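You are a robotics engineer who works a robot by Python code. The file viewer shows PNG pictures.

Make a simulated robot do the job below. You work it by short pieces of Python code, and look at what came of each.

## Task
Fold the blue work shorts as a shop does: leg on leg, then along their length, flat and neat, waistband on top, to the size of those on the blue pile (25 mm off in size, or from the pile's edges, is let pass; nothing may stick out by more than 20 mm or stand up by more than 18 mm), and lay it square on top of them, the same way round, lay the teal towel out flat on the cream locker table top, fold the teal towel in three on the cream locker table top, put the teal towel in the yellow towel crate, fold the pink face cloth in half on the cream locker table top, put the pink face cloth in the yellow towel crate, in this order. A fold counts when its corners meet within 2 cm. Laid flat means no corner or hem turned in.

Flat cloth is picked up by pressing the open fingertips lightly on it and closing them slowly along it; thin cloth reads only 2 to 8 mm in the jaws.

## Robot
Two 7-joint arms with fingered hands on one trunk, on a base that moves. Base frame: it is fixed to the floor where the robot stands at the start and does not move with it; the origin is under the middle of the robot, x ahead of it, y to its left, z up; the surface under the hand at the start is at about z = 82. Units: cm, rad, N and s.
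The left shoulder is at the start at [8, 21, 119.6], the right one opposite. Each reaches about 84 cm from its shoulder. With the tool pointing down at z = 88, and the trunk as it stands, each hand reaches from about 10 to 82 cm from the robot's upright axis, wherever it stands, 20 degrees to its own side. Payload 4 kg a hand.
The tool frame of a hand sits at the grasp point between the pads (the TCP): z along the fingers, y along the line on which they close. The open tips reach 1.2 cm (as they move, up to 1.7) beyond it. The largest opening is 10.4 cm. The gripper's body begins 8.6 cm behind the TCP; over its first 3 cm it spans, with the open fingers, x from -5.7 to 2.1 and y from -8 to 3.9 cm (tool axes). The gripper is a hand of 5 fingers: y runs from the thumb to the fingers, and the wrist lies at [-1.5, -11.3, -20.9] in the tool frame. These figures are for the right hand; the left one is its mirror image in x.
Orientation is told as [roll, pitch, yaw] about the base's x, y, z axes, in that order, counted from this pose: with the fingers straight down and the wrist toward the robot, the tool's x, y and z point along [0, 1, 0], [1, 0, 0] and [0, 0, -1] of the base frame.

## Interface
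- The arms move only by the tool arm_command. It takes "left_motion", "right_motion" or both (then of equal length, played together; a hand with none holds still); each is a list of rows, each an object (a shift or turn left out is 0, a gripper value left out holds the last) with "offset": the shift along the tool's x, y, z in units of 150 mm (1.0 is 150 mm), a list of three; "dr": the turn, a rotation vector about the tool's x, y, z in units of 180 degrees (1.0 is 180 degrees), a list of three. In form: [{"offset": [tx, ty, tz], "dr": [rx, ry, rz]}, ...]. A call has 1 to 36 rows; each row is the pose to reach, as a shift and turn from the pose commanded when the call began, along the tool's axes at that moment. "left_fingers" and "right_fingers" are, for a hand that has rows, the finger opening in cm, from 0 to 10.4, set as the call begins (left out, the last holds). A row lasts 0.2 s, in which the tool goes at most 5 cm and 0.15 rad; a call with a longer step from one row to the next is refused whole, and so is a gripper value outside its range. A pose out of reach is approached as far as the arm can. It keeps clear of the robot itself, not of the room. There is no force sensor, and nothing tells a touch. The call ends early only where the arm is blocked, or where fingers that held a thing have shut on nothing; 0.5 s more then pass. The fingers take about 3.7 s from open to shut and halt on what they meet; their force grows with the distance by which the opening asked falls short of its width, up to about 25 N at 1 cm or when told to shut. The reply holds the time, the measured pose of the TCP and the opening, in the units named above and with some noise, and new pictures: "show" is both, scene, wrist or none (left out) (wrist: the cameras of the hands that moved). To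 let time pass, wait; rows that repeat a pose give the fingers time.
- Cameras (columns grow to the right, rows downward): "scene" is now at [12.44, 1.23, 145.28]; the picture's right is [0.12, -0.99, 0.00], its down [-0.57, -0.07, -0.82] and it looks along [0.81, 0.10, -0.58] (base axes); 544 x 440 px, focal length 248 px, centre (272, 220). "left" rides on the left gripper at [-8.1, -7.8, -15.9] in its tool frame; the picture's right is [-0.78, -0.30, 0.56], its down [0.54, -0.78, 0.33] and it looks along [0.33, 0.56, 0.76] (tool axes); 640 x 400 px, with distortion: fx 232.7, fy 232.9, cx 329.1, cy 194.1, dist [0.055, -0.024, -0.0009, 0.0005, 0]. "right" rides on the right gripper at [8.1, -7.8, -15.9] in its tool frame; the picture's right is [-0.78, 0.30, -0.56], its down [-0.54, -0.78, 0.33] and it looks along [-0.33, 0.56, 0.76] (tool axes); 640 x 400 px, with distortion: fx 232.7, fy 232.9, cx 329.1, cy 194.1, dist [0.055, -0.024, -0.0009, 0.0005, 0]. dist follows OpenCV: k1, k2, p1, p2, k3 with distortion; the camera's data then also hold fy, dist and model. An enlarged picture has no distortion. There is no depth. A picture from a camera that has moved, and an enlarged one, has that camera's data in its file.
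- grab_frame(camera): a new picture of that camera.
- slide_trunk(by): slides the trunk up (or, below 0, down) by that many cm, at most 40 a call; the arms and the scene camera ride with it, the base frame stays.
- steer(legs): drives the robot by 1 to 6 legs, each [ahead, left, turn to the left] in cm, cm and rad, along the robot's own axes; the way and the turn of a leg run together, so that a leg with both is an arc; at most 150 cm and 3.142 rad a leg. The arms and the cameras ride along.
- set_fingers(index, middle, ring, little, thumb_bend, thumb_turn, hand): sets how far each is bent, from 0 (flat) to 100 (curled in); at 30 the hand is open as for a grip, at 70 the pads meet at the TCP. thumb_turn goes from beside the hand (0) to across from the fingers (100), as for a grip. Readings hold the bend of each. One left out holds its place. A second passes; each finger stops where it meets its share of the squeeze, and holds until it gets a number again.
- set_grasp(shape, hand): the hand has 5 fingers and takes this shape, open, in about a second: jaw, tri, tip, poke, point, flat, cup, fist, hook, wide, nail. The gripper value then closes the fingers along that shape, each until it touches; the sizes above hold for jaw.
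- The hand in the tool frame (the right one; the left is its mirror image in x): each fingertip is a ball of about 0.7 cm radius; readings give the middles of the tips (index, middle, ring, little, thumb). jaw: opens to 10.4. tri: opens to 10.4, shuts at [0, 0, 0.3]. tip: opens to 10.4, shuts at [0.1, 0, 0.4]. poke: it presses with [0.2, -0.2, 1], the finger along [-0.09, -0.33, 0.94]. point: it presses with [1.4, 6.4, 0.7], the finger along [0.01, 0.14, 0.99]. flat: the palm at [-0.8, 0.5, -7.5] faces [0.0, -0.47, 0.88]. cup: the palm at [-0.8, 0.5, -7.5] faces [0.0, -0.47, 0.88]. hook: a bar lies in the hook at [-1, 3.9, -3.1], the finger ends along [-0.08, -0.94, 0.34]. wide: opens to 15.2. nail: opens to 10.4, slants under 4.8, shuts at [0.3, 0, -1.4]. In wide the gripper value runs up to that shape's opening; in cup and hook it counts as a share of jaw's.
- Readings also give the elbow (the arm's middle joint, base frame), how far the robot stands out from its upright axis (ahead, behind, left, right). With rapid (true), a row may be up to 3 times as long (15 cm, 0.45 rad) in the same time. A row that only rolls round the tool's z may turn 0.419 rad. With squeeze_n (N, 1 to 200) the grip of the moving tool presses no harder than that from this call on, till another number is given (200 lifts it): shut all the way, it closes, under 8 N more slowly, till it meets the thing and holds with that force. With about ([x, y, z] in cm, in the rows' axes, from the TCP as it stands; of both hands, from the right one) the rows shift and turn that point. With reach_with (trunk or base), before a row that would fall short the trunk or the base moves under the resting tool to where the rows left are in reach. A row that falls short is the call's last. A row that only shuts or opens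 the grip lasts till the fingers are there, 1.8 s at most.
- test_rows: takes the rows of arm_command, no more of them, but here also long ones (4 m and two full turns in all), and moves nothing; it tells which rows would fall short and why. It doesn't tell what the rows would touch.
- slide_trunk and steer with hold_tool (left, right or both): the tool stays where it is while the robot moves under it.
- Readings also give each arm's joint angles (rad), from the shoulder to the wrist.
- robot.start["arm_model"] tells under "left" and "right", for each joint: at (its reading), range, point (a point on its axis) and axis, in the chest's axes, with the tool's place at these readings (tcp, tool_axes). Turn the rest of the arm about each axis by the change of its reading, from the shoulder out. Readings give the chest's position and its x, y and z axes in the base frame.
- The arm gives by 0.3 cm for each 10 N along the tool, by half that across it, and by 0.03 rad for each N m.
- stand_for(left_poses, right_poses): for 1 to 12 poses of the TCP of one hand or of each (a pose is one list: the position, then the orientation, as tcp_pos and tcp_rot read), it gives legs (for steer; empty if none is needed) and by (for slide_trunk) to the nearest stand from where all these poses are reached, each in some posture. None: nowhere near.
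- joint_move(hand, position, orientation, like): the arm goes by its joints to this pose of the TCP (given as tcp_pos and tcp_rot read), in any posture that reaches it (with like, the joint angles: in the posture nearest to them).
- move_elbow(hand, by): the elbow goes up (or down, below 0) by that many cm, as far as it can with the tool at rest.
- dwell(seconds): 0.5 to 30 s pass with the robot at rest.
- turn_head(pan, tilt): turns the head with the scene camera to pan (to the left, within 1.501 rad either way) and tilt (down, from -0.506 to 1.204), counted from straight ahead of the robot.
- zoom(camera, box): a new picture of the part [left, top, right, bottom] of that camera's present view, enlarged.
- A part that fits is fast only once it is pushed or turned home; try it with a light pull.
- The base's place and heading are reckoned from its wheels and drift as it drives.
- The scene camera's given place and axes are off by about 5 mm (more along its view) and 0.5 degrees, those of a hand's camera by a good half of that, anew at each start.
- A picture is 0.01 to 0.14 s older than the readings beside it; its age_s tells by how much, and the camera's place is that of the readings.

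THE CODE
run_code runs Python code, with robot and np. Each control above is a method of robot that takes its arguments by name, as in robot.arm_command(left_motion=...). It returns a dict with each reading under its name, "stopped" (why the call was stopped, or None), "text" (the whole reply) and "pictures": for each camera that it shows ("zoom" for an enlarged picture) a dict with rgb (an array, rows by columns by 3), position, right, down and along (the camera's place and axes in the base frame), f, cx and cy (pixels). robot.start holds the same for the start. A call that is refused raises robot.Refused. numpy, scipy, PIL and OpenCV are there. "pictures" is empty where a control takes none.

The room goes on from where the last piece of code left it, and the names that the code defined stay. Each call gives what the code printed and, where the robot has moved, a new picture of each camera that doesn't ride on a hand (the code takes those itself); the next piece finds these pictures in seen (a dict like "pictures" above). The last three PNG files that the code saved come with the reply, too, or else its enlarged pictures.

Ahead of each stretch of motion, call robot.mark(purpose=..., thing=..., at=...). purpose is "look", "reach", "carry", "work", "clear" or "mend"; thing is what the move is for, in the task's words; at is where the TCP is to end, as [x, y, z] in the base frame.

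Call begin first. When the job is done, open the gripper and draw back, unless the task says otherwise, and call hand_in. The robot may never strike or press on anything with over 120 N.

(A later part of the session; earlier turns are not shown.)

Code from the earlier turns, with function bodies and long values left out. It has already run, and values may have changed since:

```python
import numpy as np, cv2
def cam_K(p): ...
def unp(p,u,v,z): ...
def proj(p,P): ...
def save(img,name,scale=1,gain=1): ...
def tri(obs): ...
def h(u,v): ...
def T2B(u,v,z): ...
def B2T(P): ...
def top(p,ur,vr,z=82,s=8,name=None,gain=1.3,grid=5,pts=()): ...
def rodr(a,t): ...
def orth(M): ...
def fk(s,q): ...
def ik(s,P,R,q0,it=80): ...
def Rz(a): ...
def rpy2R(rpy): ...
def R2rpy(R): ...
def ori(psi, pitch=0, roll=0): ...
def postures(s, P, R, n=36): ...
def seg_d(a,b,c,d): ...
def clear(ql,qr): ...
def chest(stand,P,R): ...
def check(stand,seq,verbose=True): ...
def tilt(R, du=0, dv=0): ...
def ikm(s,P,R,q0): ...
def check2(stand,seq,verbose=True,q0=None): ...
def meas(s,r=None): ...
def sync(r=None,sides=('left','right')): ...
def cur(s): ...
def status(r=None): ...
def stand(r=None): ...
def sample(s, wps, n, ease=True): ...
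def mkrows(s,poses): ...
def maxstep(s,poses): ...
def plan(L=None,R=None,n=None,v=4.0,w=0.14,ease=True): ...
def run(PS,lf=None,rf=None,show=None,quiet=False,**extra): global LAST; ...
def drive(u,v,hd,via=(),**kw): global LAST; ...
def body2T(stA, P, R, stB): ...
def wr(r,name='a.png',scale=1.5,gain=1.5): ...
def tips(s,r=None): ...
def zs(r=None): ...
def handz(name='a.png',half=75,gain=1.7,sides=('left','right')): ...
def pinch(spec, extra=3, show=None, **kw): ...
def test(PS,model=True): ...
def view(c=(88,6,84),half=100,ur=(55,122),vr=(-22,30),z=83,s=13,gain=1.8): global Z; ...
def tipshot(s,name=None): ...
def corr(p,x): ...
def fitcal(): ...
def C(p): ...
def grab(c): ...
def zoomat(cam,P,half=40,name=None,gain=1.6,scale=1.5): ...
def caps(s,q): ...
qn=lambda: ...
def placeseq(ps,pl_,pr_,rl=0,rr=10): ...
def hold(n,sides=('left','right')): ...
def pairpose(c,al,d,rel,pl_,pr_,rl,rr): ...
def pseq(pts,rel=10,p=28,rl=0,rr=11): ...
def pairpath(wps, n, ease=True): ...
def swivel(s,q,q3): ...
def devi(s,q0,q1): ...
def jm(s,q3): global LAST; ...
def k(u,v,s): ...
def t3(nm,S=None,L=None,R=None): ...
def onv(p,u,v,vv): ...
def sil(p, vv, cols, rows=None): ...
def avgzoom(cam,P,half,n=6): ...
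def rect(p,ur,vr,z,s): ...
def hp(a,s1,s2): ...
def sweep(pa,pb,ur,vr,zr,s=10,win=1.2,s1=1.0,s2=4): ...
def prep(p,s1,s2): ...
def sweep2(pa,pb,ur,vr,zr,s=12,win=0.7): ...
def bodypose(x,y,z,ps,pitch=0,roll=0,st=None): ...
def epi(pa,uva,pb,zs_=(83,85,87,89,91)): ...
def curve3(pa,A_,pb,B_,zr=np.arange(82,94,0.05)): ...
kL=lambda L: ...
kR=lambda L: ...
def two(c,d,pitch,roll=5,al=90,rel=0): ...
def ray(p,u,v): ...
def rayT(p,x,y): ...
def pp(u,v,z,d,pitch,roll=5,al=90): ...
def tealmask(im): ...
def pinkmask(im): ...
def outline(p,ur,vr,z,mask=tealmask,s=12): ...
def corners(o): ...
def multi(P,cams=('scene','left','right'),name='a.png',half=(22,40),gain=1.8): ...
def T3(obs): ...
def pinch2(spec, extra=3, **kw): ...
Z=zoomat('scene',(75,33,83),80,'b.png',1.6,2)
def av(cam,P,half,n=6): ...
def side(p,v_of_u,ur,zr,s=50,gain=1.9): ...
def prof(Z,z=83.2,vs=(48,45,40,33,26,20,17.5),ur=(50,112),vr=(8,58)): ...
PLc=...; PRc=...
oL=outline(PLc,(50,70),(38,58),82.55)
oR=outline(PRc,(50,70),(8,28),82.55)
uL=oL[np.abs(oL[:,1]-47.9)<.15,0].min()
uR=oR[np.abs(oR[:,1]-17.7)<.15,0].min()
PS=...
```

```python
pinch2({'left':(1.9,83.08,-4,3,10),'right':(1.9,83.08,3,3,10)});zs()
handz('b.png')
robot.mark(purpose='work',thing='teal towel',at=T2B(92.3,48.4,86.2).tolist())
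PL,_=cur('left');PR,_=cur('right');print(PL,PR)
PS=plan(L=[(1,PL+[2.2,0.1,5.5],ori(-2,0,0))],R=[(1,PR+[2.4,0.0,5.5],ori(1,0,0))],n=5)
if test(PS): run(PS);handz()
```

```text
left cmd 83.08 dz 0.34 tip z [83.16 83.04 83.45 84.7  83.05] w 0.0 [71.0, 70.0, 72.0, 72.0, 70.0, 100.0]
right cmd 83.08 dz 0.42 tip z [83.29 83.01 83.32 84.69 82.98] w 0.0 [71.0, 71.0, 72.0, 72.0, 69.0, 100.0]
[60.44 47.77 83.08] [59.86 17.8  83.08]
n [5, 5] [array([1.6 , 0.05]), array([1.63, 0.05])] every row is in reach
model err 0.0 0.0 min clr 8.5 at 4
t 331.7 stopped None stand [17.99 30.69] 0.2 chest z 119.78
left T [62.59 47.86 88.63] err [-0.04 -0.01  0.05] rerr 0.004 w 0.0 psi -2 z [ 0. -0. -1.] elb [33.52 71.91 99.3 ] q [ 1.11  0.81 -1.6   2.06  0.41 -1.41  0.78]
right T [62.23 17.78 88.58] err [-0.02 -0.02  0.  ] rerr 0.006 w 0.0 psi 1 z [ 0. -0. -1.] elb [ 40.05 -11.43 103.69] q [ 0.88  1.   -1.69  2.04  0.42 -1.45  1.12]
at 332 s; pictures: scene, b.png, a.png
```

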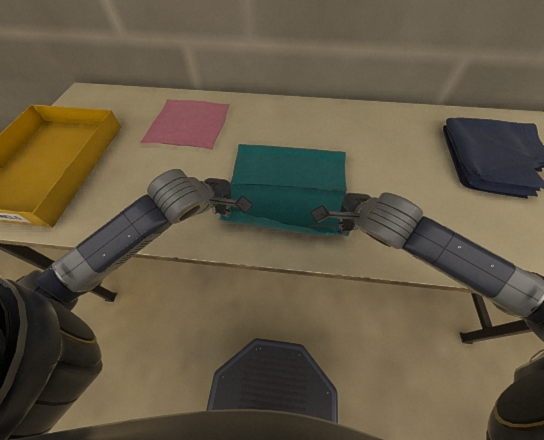

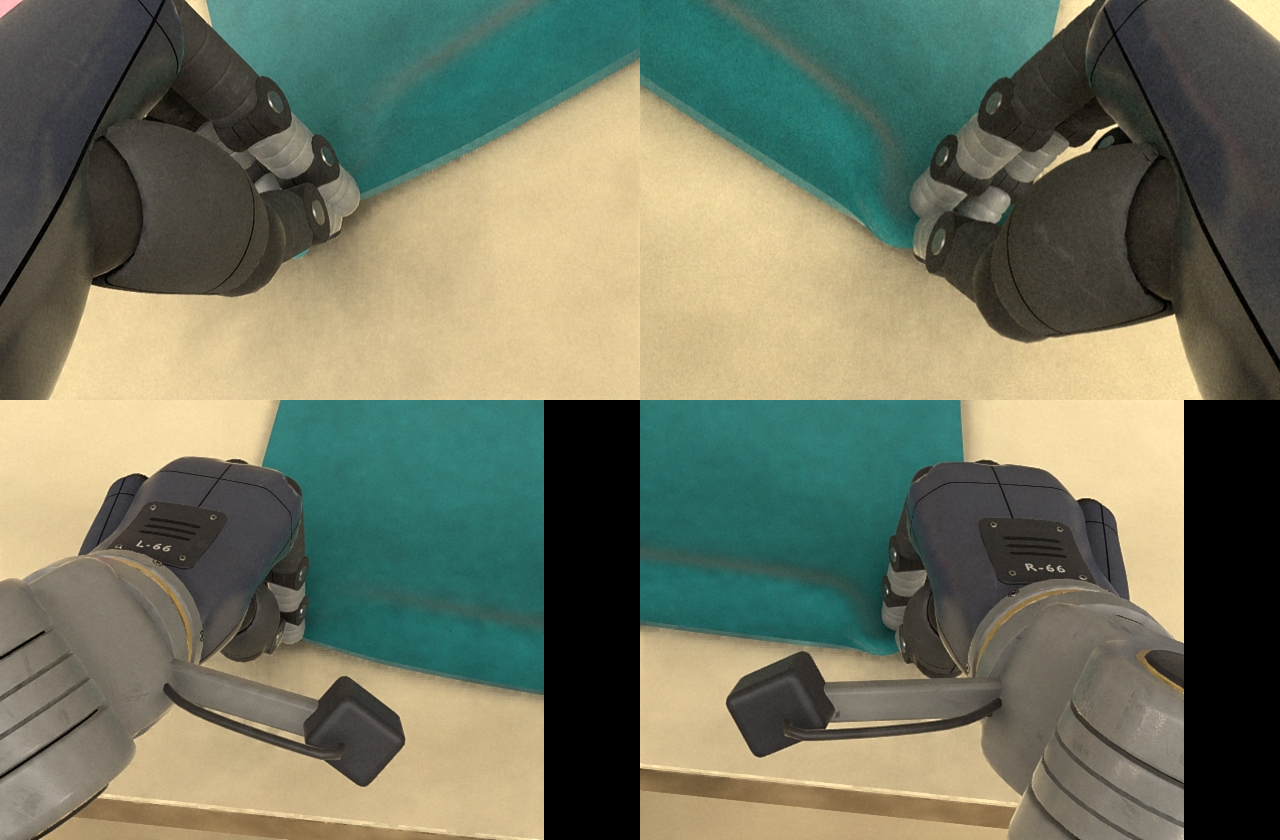

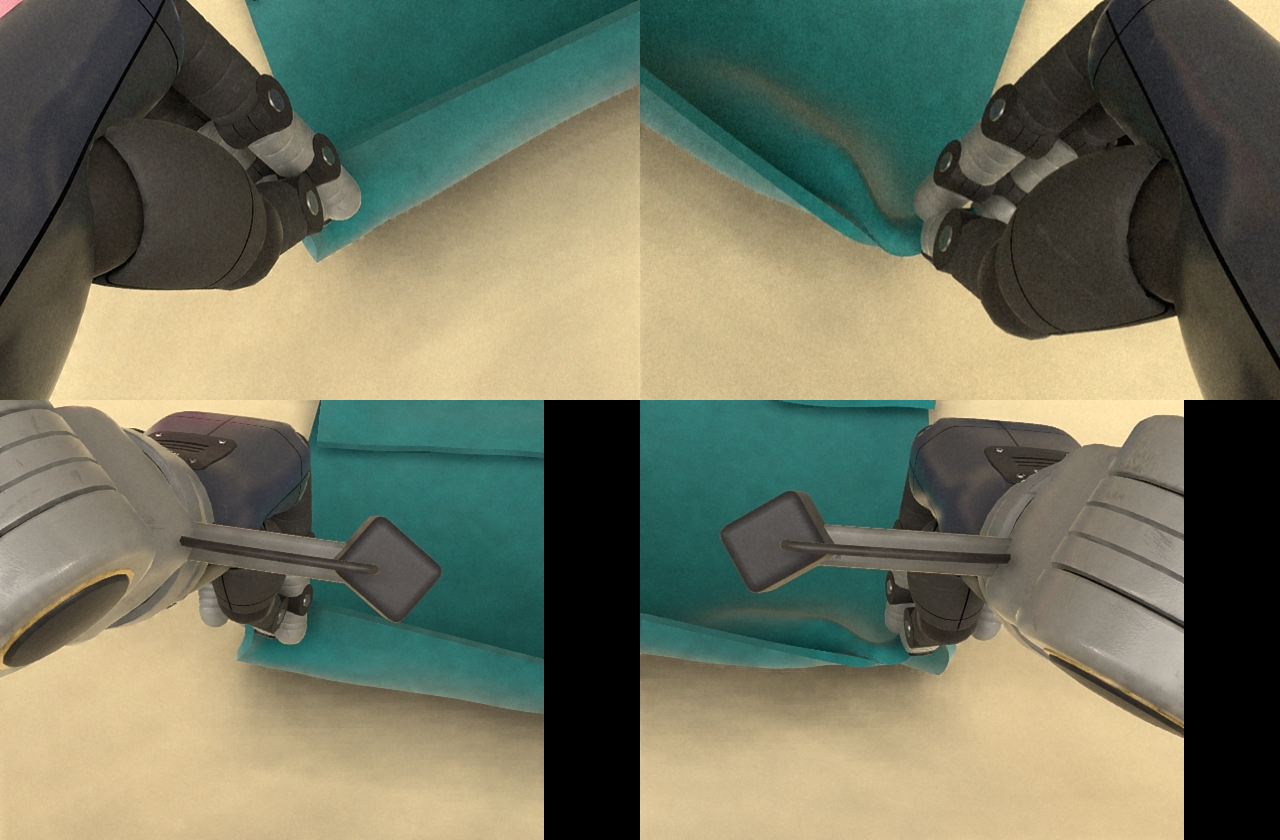

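```python
PS=plan(L=[(1,(66.4,48.0,92.2),ori(0,-8,0))],R=[(1,(66.4,17.8,92.2),ori(0,-8,0))],n=4)
run(PS,quiet=True)
r=drive(32.8,30.8,0.2)
PL,_=cur('left');PR,_=cur('right')
PS=plan(L=[(0.55,(86.0,48.15,89.2),ori(0,-18,0)),(1,(89.3,48.2,86.3),ori(0,-23,0))],R=[(0.55,(86.3,17.9,89.2),ori(0,-18,0)),(1,(89.8,17.9,86.3),ori(0,-23,0))],n=7)
if test(PS):
    run(PS)
view(c=(85,33,83),half=72,ur=(65,102),vr=(9,57),z=84,s=18,gain=1.7)
handz(half=90);prof(Z,z=84)
```

```text
legs [[14.81  0.06  0.  ]]
t 335.5 stopped None stand [32.18 30.63] -0.1 chest z 119.76
left T [81.13 48.21 92.22] err [0. 0. 0.] rerr 0.0 w 0.0 psi 0 z [-0.14  0.   -0.99] elb [ 55.41  71.53 103.  ] q [ 0.84  0.99 -1.32  1.86  0.68 -1.58  0.77]
right T [81.18 18.03 92.22] err [0. 0. 0.] rerr 0.0 w 0.0 psi 0 z [-0.14 -0.   -0.99] elb [ 59.75  -9.51 107.  ] q [ 0.7   1.14 -1.43  1.83  0.74 -1.54  1.  ]
n [7, 7] [array([1.96, 0.06]), array([2.03, 0.06])] every row is in reach
model err 0.0 0.0 min clr 8.1 at 0
t 337.4 stopped None stand [32.18 30.63] -0.1 chest z 119.74
left T [89.28 48.18 86.32] err [-0.02 -0.02  0.02] rerr 0.006 w 0.0 psi 0 z [-0.39 -0.   -0.92] elb [ 62.22  66.42 105.4 ] q [ 0.53  1.09 -1.21  1.19  0.87 -1.49  0.54]
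right T [89.78 17.93 86.29] err [-0.02  0.03 -0.01] rerr 0.005 w 0.0 psi 0 z [-0.39 -0.   -0.92] elb [ 64.82  -3.46 108.1 ] q [ 0.42  1.19 -1.34  1.14  0.98 -1.42  0.67]
48 73.88 90.12 16.25
45 73.88 94.46 20.58
40 73.71 94.62 20.92
33 73.54 94.71 21.17
26 73.71 94.88 21.17
20 73.88 94.71 20.83
17.5 74.04 90.29 16.25
at 339 s; pictures: scene, b.png, c.png, a.png
```

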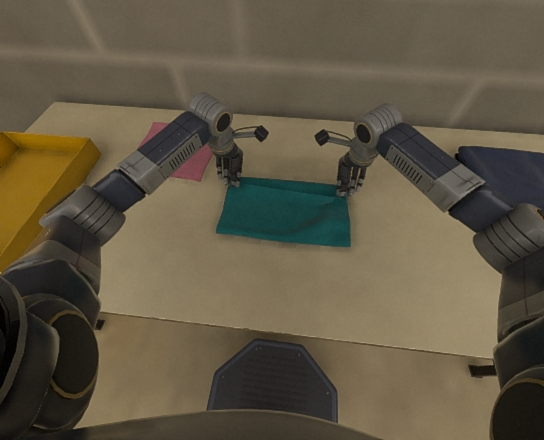

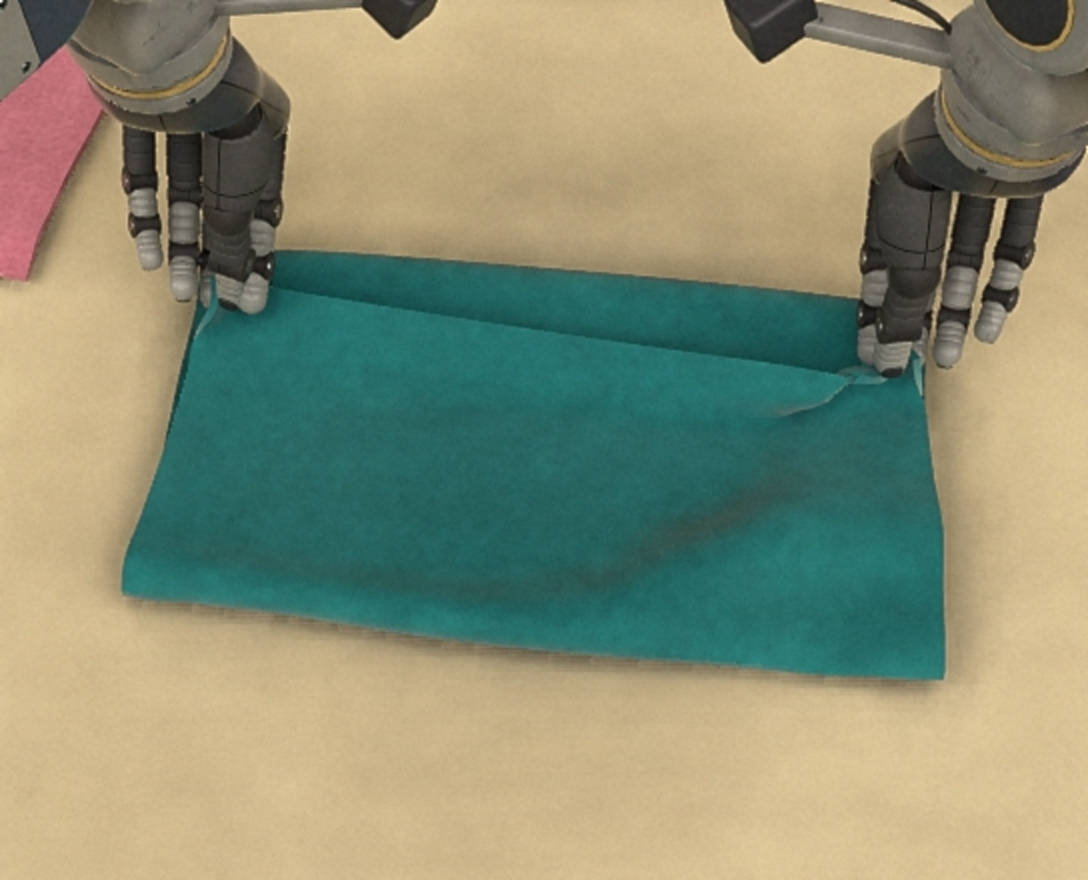

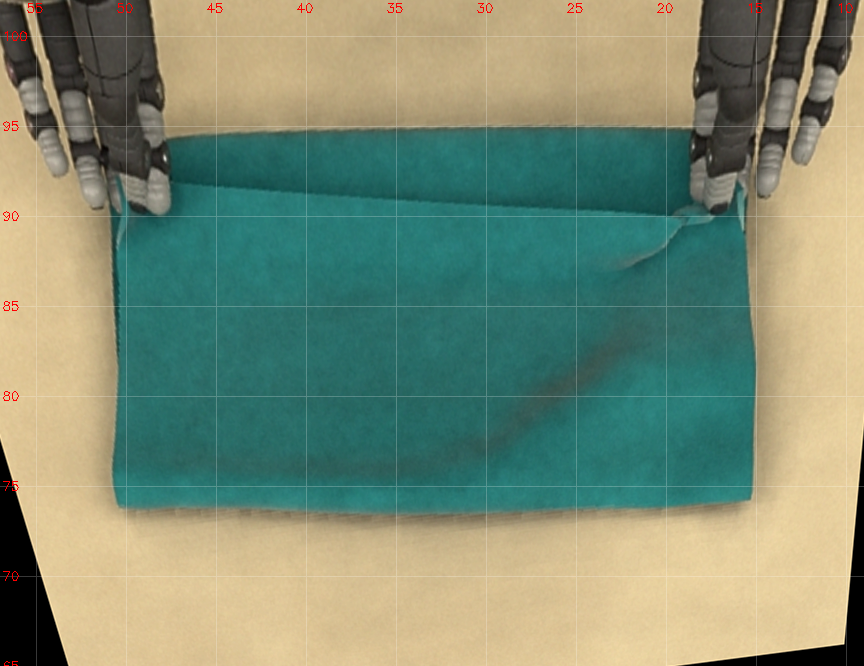

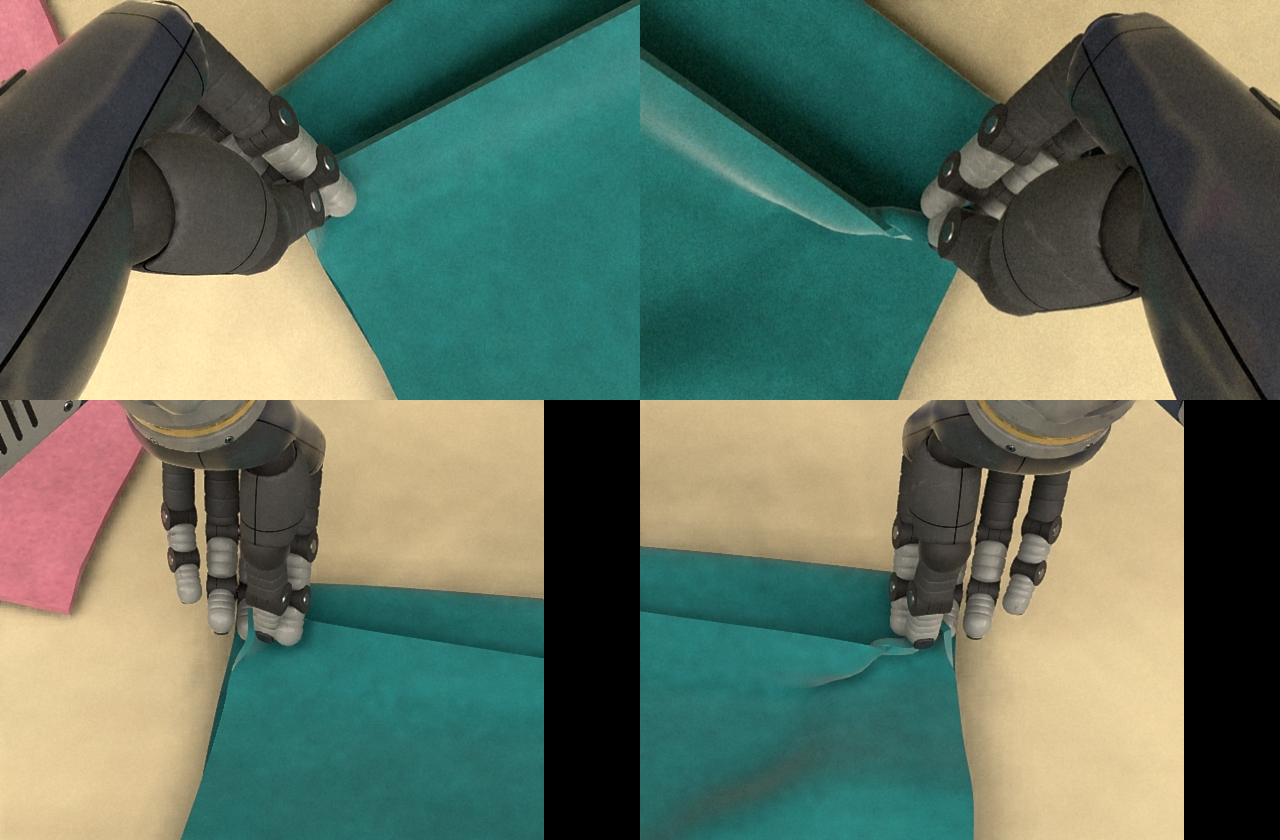

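```python
PS=plan(L=[(1,(92.3,48.4,85.9),ori(0,-24,0))],R=[(1,(93.6,17.9,85.9),ori(0,-28,0))],n=5)
run(PS)
view(c=(85,33,83),half=72,ur=(65,102),vr=(9,57),z=84,s=18,gain=1.7)
handz(half=90);prof(Z,z=84)
```

```text
t 340.1 stopped None stand [32.18 30.63] -0.1 chest z 119.73
left T [92.38 48.37 85.88] err [ 0.08 -0.03 -0.02] rerr 0.007 w 0.0 psi 0 z [-0.4  -0.   -0.92] elb [ 64.09  64.75 106.8 ] q [ 0.44  1.15 -1.19  1.    0.91 -1.42  0.47]
right T [93.64 17.92 85.98] err [0.04 0.02 0.08] rerr 0.008 w 0.0 psi 0 z [-0.46 -0.   -0.89] elb [ 67.29   0.61 109.8 ] q [ 0.26  1.25 -1.27  0.79  1.06 -1.4   0.49]
48 75.38 93.04 17.67
45 75.38 94.54 19.17
40 75.21 94.62 19.42
33 75.21 94.71 19.5
26 75.21 94.79 19.58
20 75.88 94.71 18.83
17.5 76.21 93.96 17.75
at 340 s; pictures: scene, b.png, c.png, a.png
```

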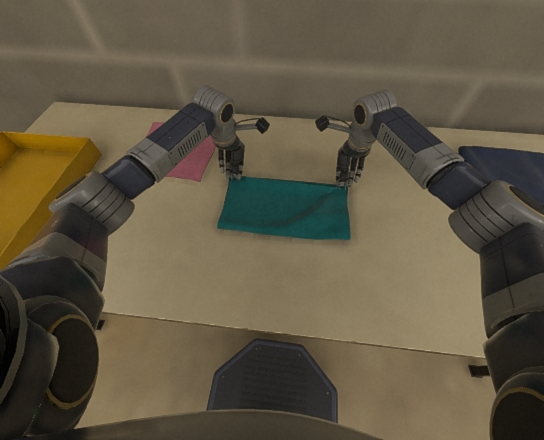

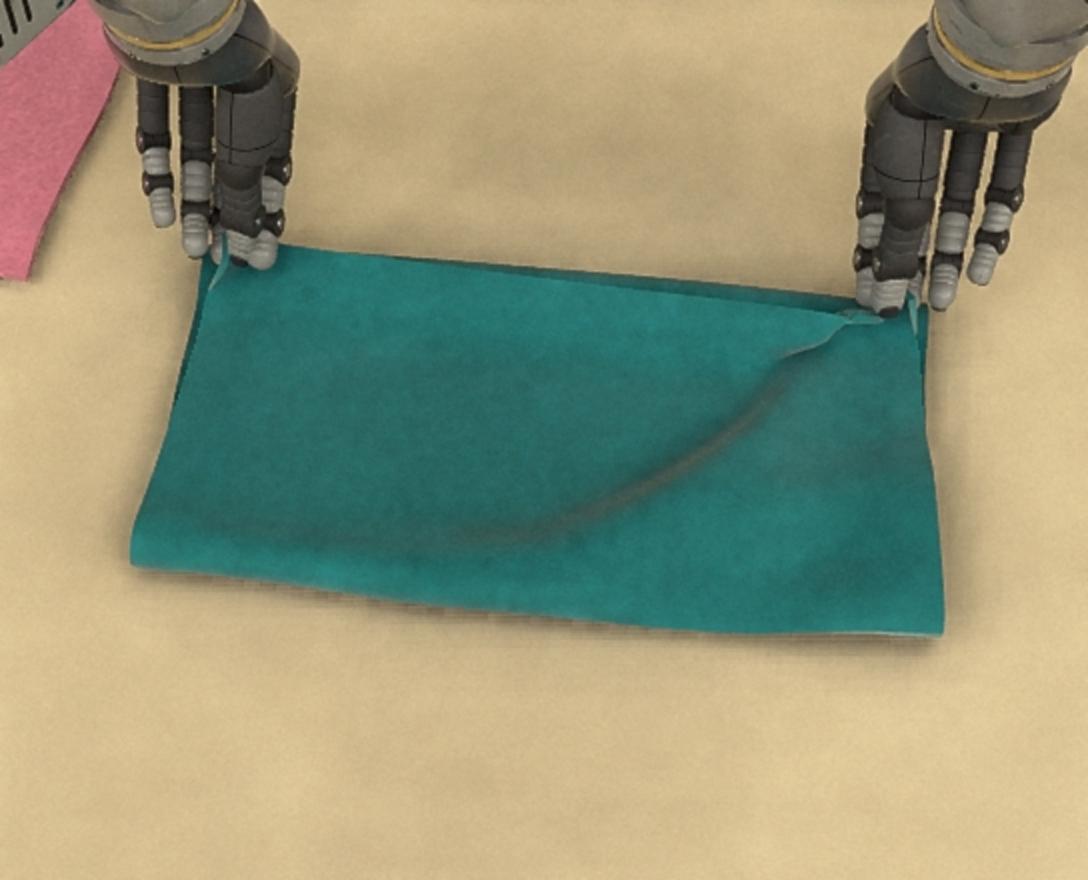

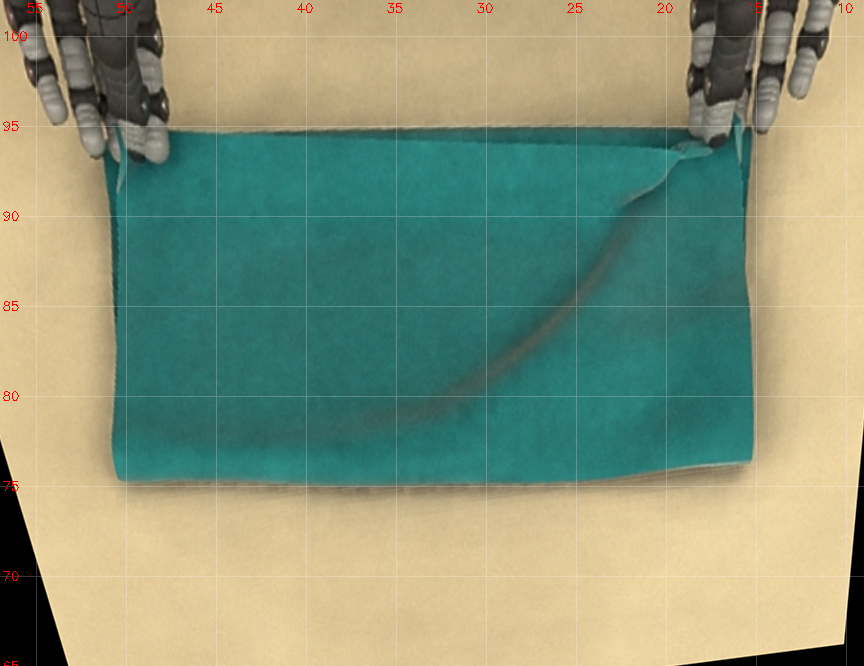

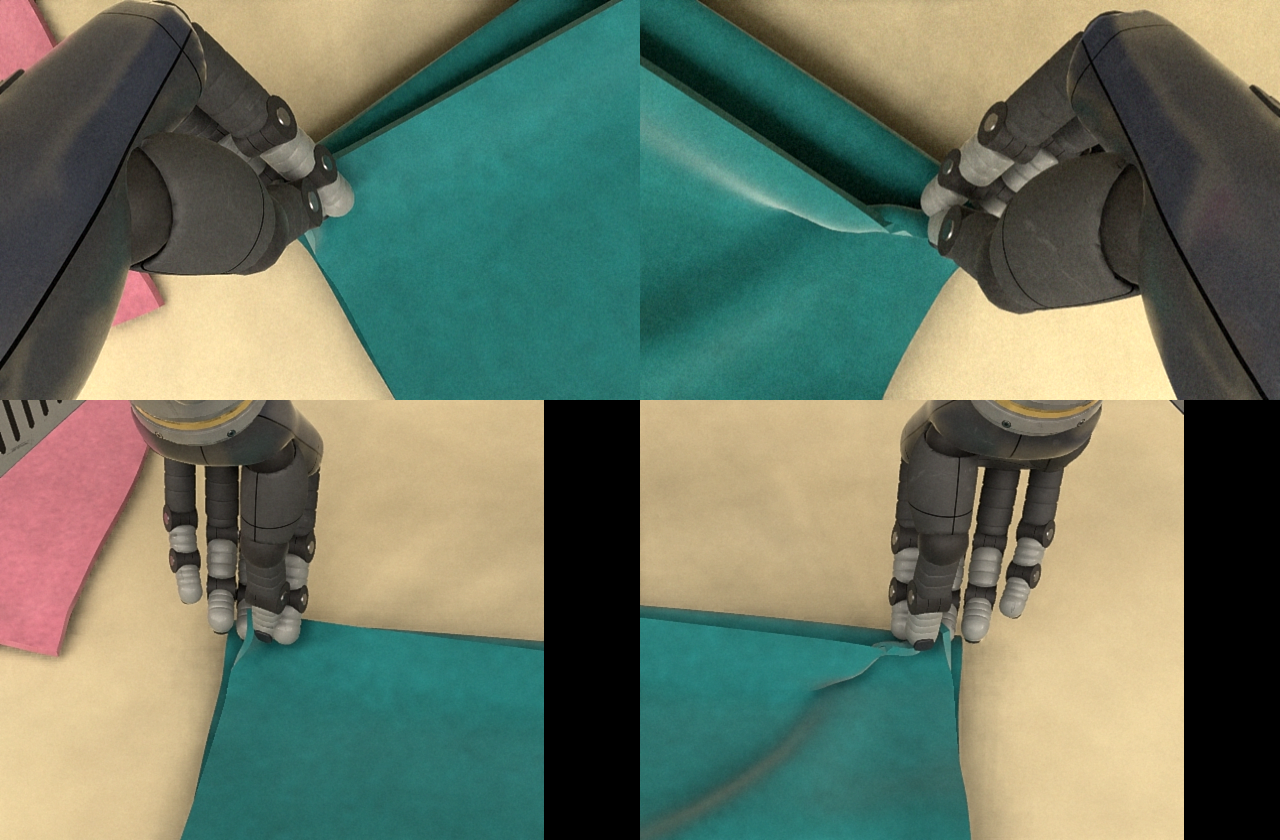

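```python
PS=plan(L=[(1,(93.1,48.6,85.8),ori(0,-24,0))],R=[(1,(94.0,17.6,85.8),ori(0,-28,0))],n=2)
run(PS,quiet=True)
robot.mark(purpose='clear',thing='teal towel',at=T2B(98,48,93).tolist())
PS=plan(L=[(0.33,(93.1,48.6,85.8),ori(0,-21,0)),(0.62,(96.6,48.9,85.7),ori(0,-9,0)),(1,(98.0,48.0,93),ori(0,-2,0))],
        R=[(0.33,(94.0,17.6,85.8),ori(0,-24,0)),(0.62,(97.6,17.0,85.6),ori(0,-9,0)),(1,(98.5,18.0,93),ori(0,-2,0))],n=15,ease=False)
if test(PS):
    run(PS,lf=4.0,rf=4.0)
    view(c=(85,33,83),half=72,ur=(65,102),vr=(9,57),z=84,s=18,gain=1.7);prof(Z,z=84)
    zl=zoomat('left',(89,47,84),110);zr=zoomat('right',(89,19,84),110)
    save(np.vstack([zl['rgb'],zr['rgb']]),'a.png',1.5,1.7)
```

```text
n [15, 15] [array([1.99, 0.05]), array([2.03, 0.06])] every row is in reach
model err 0.0 0.0 min clr 8.0 at 14
t 344.8 stopped None stand [32.18 30.63] -0.1 chest z 119.81
left T [98.04 48.   92.96] err [ 0.04 -0.   -0.04] rerr 0.004 w 3.91 psi 0 z [-0.04  0.   -1.  ] elb [ 63.39  66.73 107.9 ] q [ 0.51  1.19 -1.19  1.21  0.73 -1.24  0.59]
right T [98.54 18.   93.08] err [ 0.04 -0.    0.08] rerr 0.003 w 4.03 psi 0 z [-0.03 -0.   -1.  ] elb [ 65.68  -3.79 110.8 ] q [ 0.42  1.28 -1.32  1.16  0.8  -1.2   0.74]
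48 81.71 110.71 29.0
45 81.88 109.88 28.0
40 81.71 108.71 27.0
33 81.62 107.88 26.25
26 81.96 108.12 26.17
20 82.21 109.04 26.83
17.5 82.29 109.62 27.33
at 345 s; pictures: scene, b.png, c.png, a.png
```

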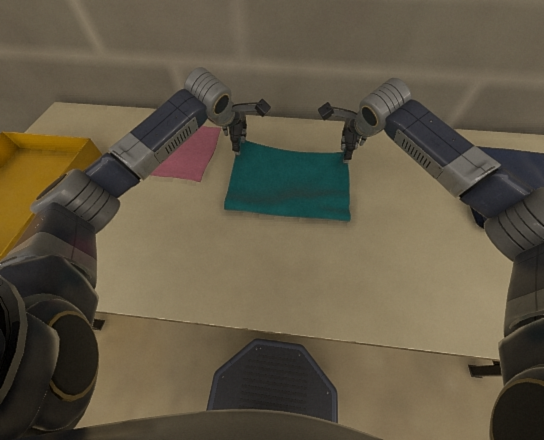

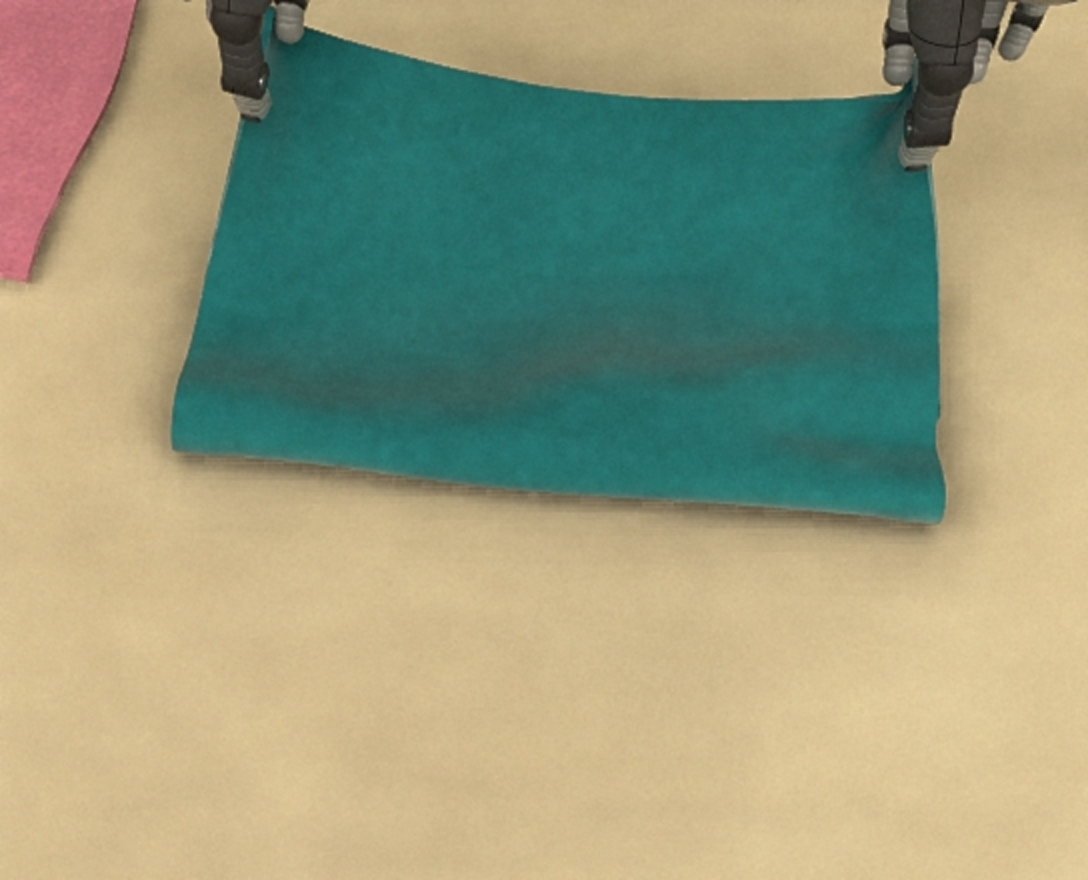

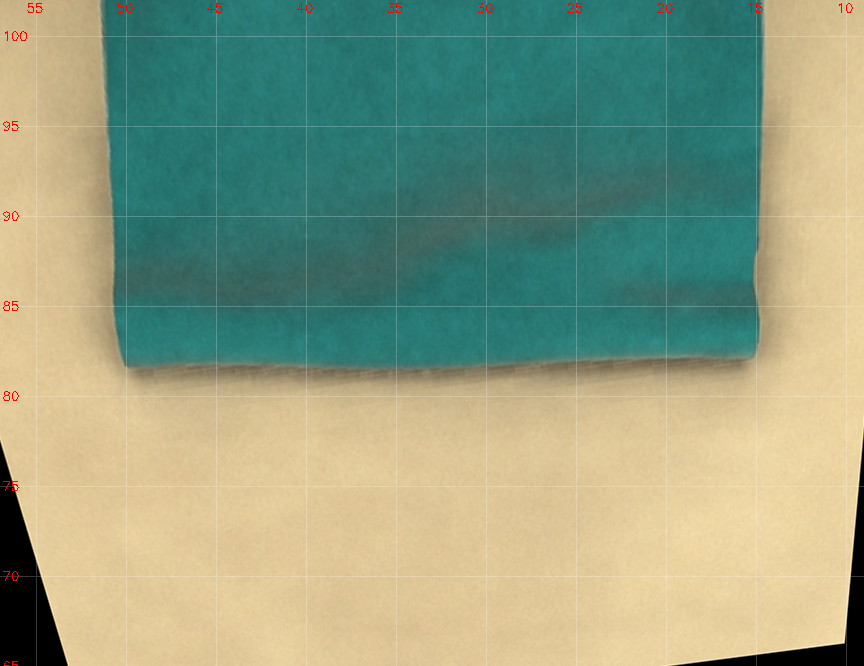

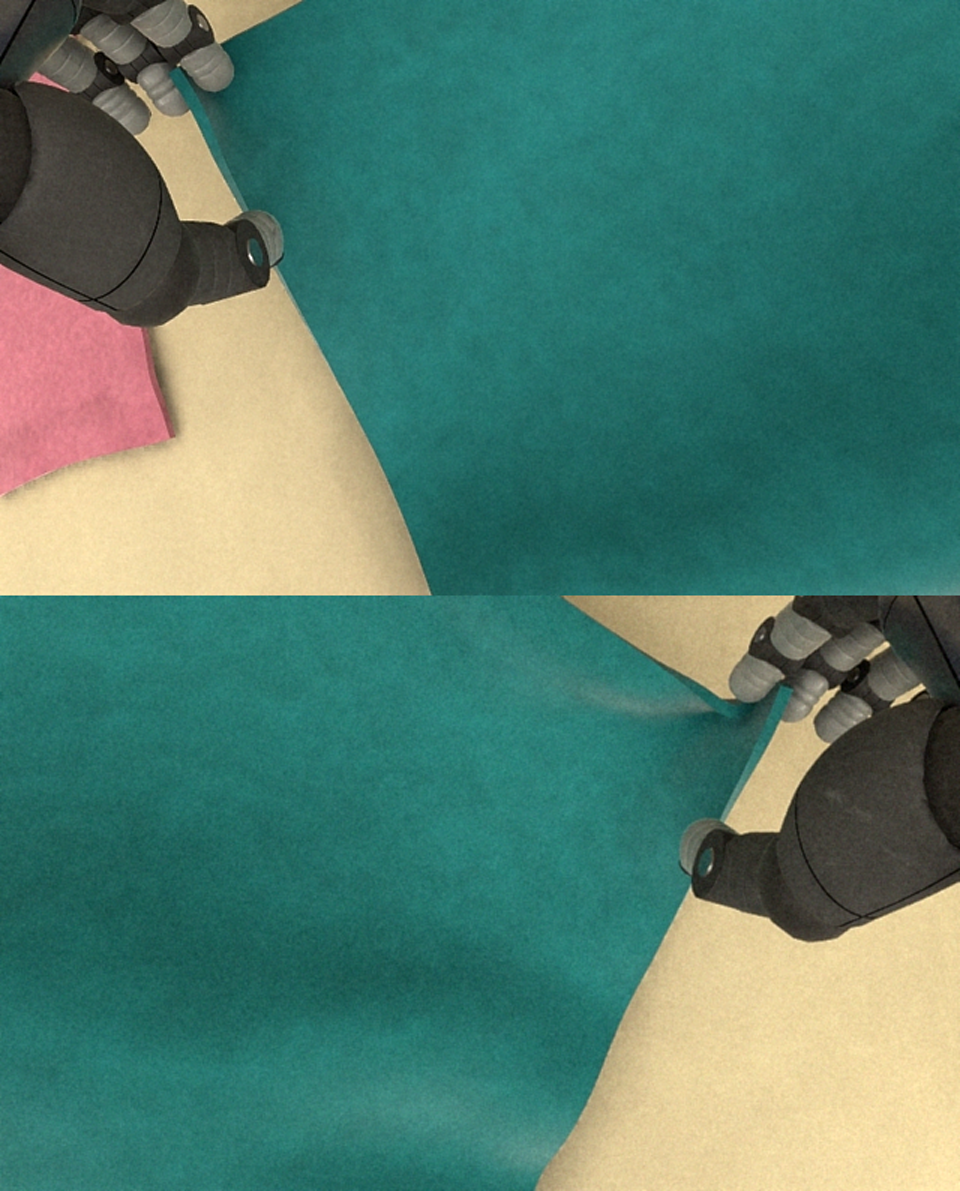

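```python
handz(half=60)
print(tips('left'),tips('right'))
PS=plan(L=[(0.3,(88.3,48.2,98.0),ori(0,-4,0)),(0.6,(77.3,48.2,99.3),ori(0,-4,0)),(0.82,(70.5,48.2,96.3),ori(0,-2,0)),(1,(67.3,48.2,92.5),ori(0,0,0))],
        R=[(0.3,(88.5,17.8,98.0),ori(0,-4,0)),(0.6,(77.3,17.6,99.3),ori(0,-4,0)),(0.82,(70.5,17.6,96.3),ori(0,-2,0)),(1,(67.3,17.6,92.5),ori(0,0,0))],n=16)
test(PS)
o=check2(stand(),[(PS['left'][i],PS['right'][i]) for i in range(1,16,2)],True,qn())
```

```text
[[100.66  47.38  92.5 ]
 [100.74  49.09  92.44]
 [100.8   50.71  92.84]
 [101.01  52.27  94.09]
 [ 95.27  47.98  92.79]] [[101.12  18.61  92.5 ]
 [101.33  16.93  92.56]
 [101.15  15.23  92.96]
 [101.61  13.81  94.21]
 [ 95.81  17.94  92.9 ]]
n [16, 16] [array([3.26, 0.01]), array([3.32, 0.01])] every row is in reach
model err 0.0 0.0 min clr 8.1 at 0
0.0 0.0 clr 8.1 [ 0.55  1.19 -1.18  1.28  0.75 -1.3   0.61] [ 0.44  1.29 -1.32  1.23  0.82 -1.26  0.76] elz 108 111
0.0 0.0 clr 8.3 [ 0.62  1.19 -1.18  1.45  0.76 -1.42  0.66] [ 0.52  1.3  -1.31  1.41  0.83 -1.37  0.82] elz 108 111
0.0 0.0 clr 8.4 [ 0.7   1.17 -1.18  1.66  0.78 -1.54  0.72] [ 0.6   1.3  -1.31  1.63  0.84 -1.49  0.91] elz 108 111
0.0 0.0 clr 8.6 [ 0.81  1.13 -1.2   1.92  0.79 -1.67  0.81] [ 0.69  1.28 -1.32  1.89  0.85 -1.62  1.03] elz 107 111
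0.0 0.0 clr 8.6 [ 0.91  1.07 -1.24  2.15  0.76 -1.76  0.89] [ 0.76  1.24 -1.35  2.12  0.82 -1.71  1.14] elz 105 110
0.0 0.0 clr 8.6 [ 1.06  0.96 -1.41  2.32  0.63 -1.75  0.92] [ 0.83  1.16 -1.5   2.28  0.69 -1.73  1.25] elz 102 108
0.0 0.0 clr 8.6 [ 1.2   0.88 -1.61  2.4   0.49 -1.69  0.92] [ 0.89  1.11 -1.66  2.36  0.54 -1.71  1.31] elz 101 107
0.0 0.0 clr 8.6 [ 1.3   0.85 -1.77  2.42  0.38 -1.62  0.92] [ 0.93  1.08 -1.78  2.38  0.44 -1.67  1.34] elz 100 106
at 345 s; pictures: scene, a.png
```

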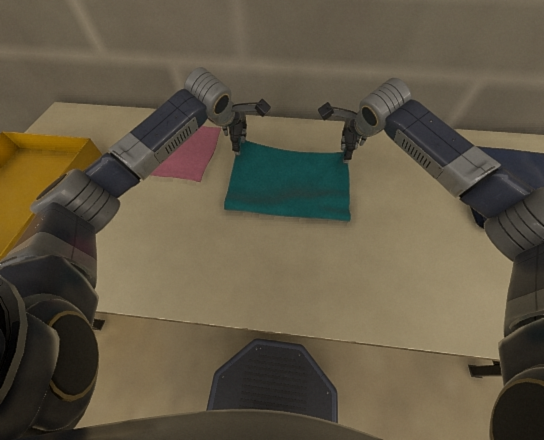

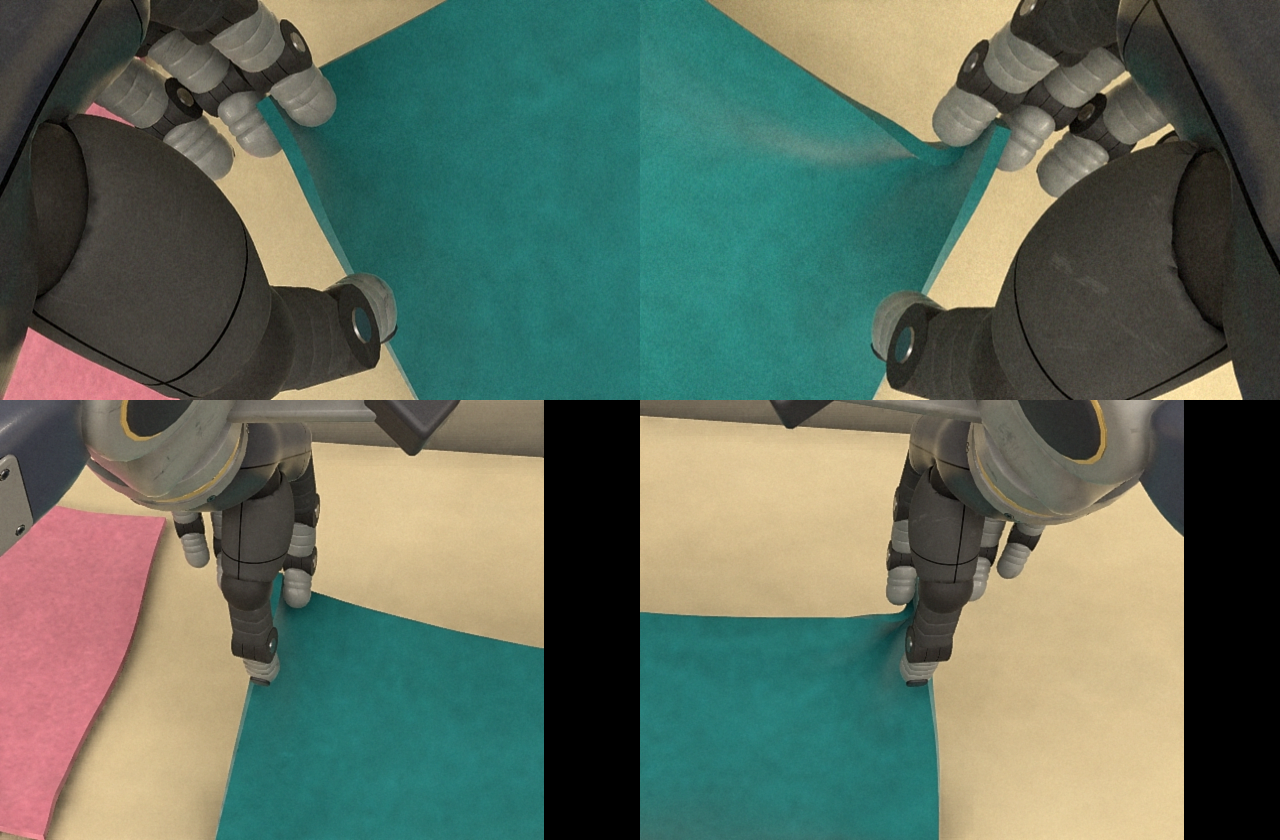

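```python
robot.mark(purpose='mend',thing='teal towel',at=T2B(67.3,49.3,92.5).tolist())
PS=plan(L=[(0.3,(88.3,48.8,98.0),ori(0,-4,0)),(0.6,(77.3,49.2,99.3),ori(0,-4,0)),(0.82,(70.5,49.3,96.3),ori(0,-2,0)),(1,(67.5,49.3,92.8),ori(0,0,0))],
        R=[(0.3,(88.5,17.2,98.0),ori(0,-4,0)),(0.6,(77.3,16.8,99.3),ori(0,-4,0)),(0.82,(70.5,16.7,96.3),ori(0,-2,0)),(1,(67.5,16.7,92.8),ori(0,0,0))],n=17)
if test(PS):
    run(PS)
    view(c=(82,33,83),half=90,ur=(60,104),vr=(9,57),z=83.2,s=18,gain=1.7)
    PLc=grab('left');PRc=grab('right');save(np.vstack([PLc['rgb'],PRc['rgb']]),'a.png',1.5,1.7)
```

```text
n [17, 17] [array([3.05, 0.01]), array([3.11, 0.01])] every row is in reach
model err 0.0 0.0 min clr 8.2 at 0
t 349.3 stopped None stand [32.18 30.63] -0.1 chest z 119.73
left T [67.52 49.25 92.76] err [ 0.02 -0.05 -0.04] rerr 0.004 w 3.96 psi 0 z [-0.  0. -1.] elb [ 43.24  74.42 100.4 ] q [ 1.36  0.86 -1.75  2.44  0.42 -1.61  0.89]
right T [67.51 16.73 92.79] err [ 0.01  0.03 -0.01] rerr 0.004 w 3.96 psi 0 z [-0. -0. -1.] elb [ 53.48 -13.65 106.  ] q [ 0.98  1.08 -1.77  2.41  0.45 -1.67  1.31]
at 350 s; pictures: scene, b.png, c.png, a.png
```

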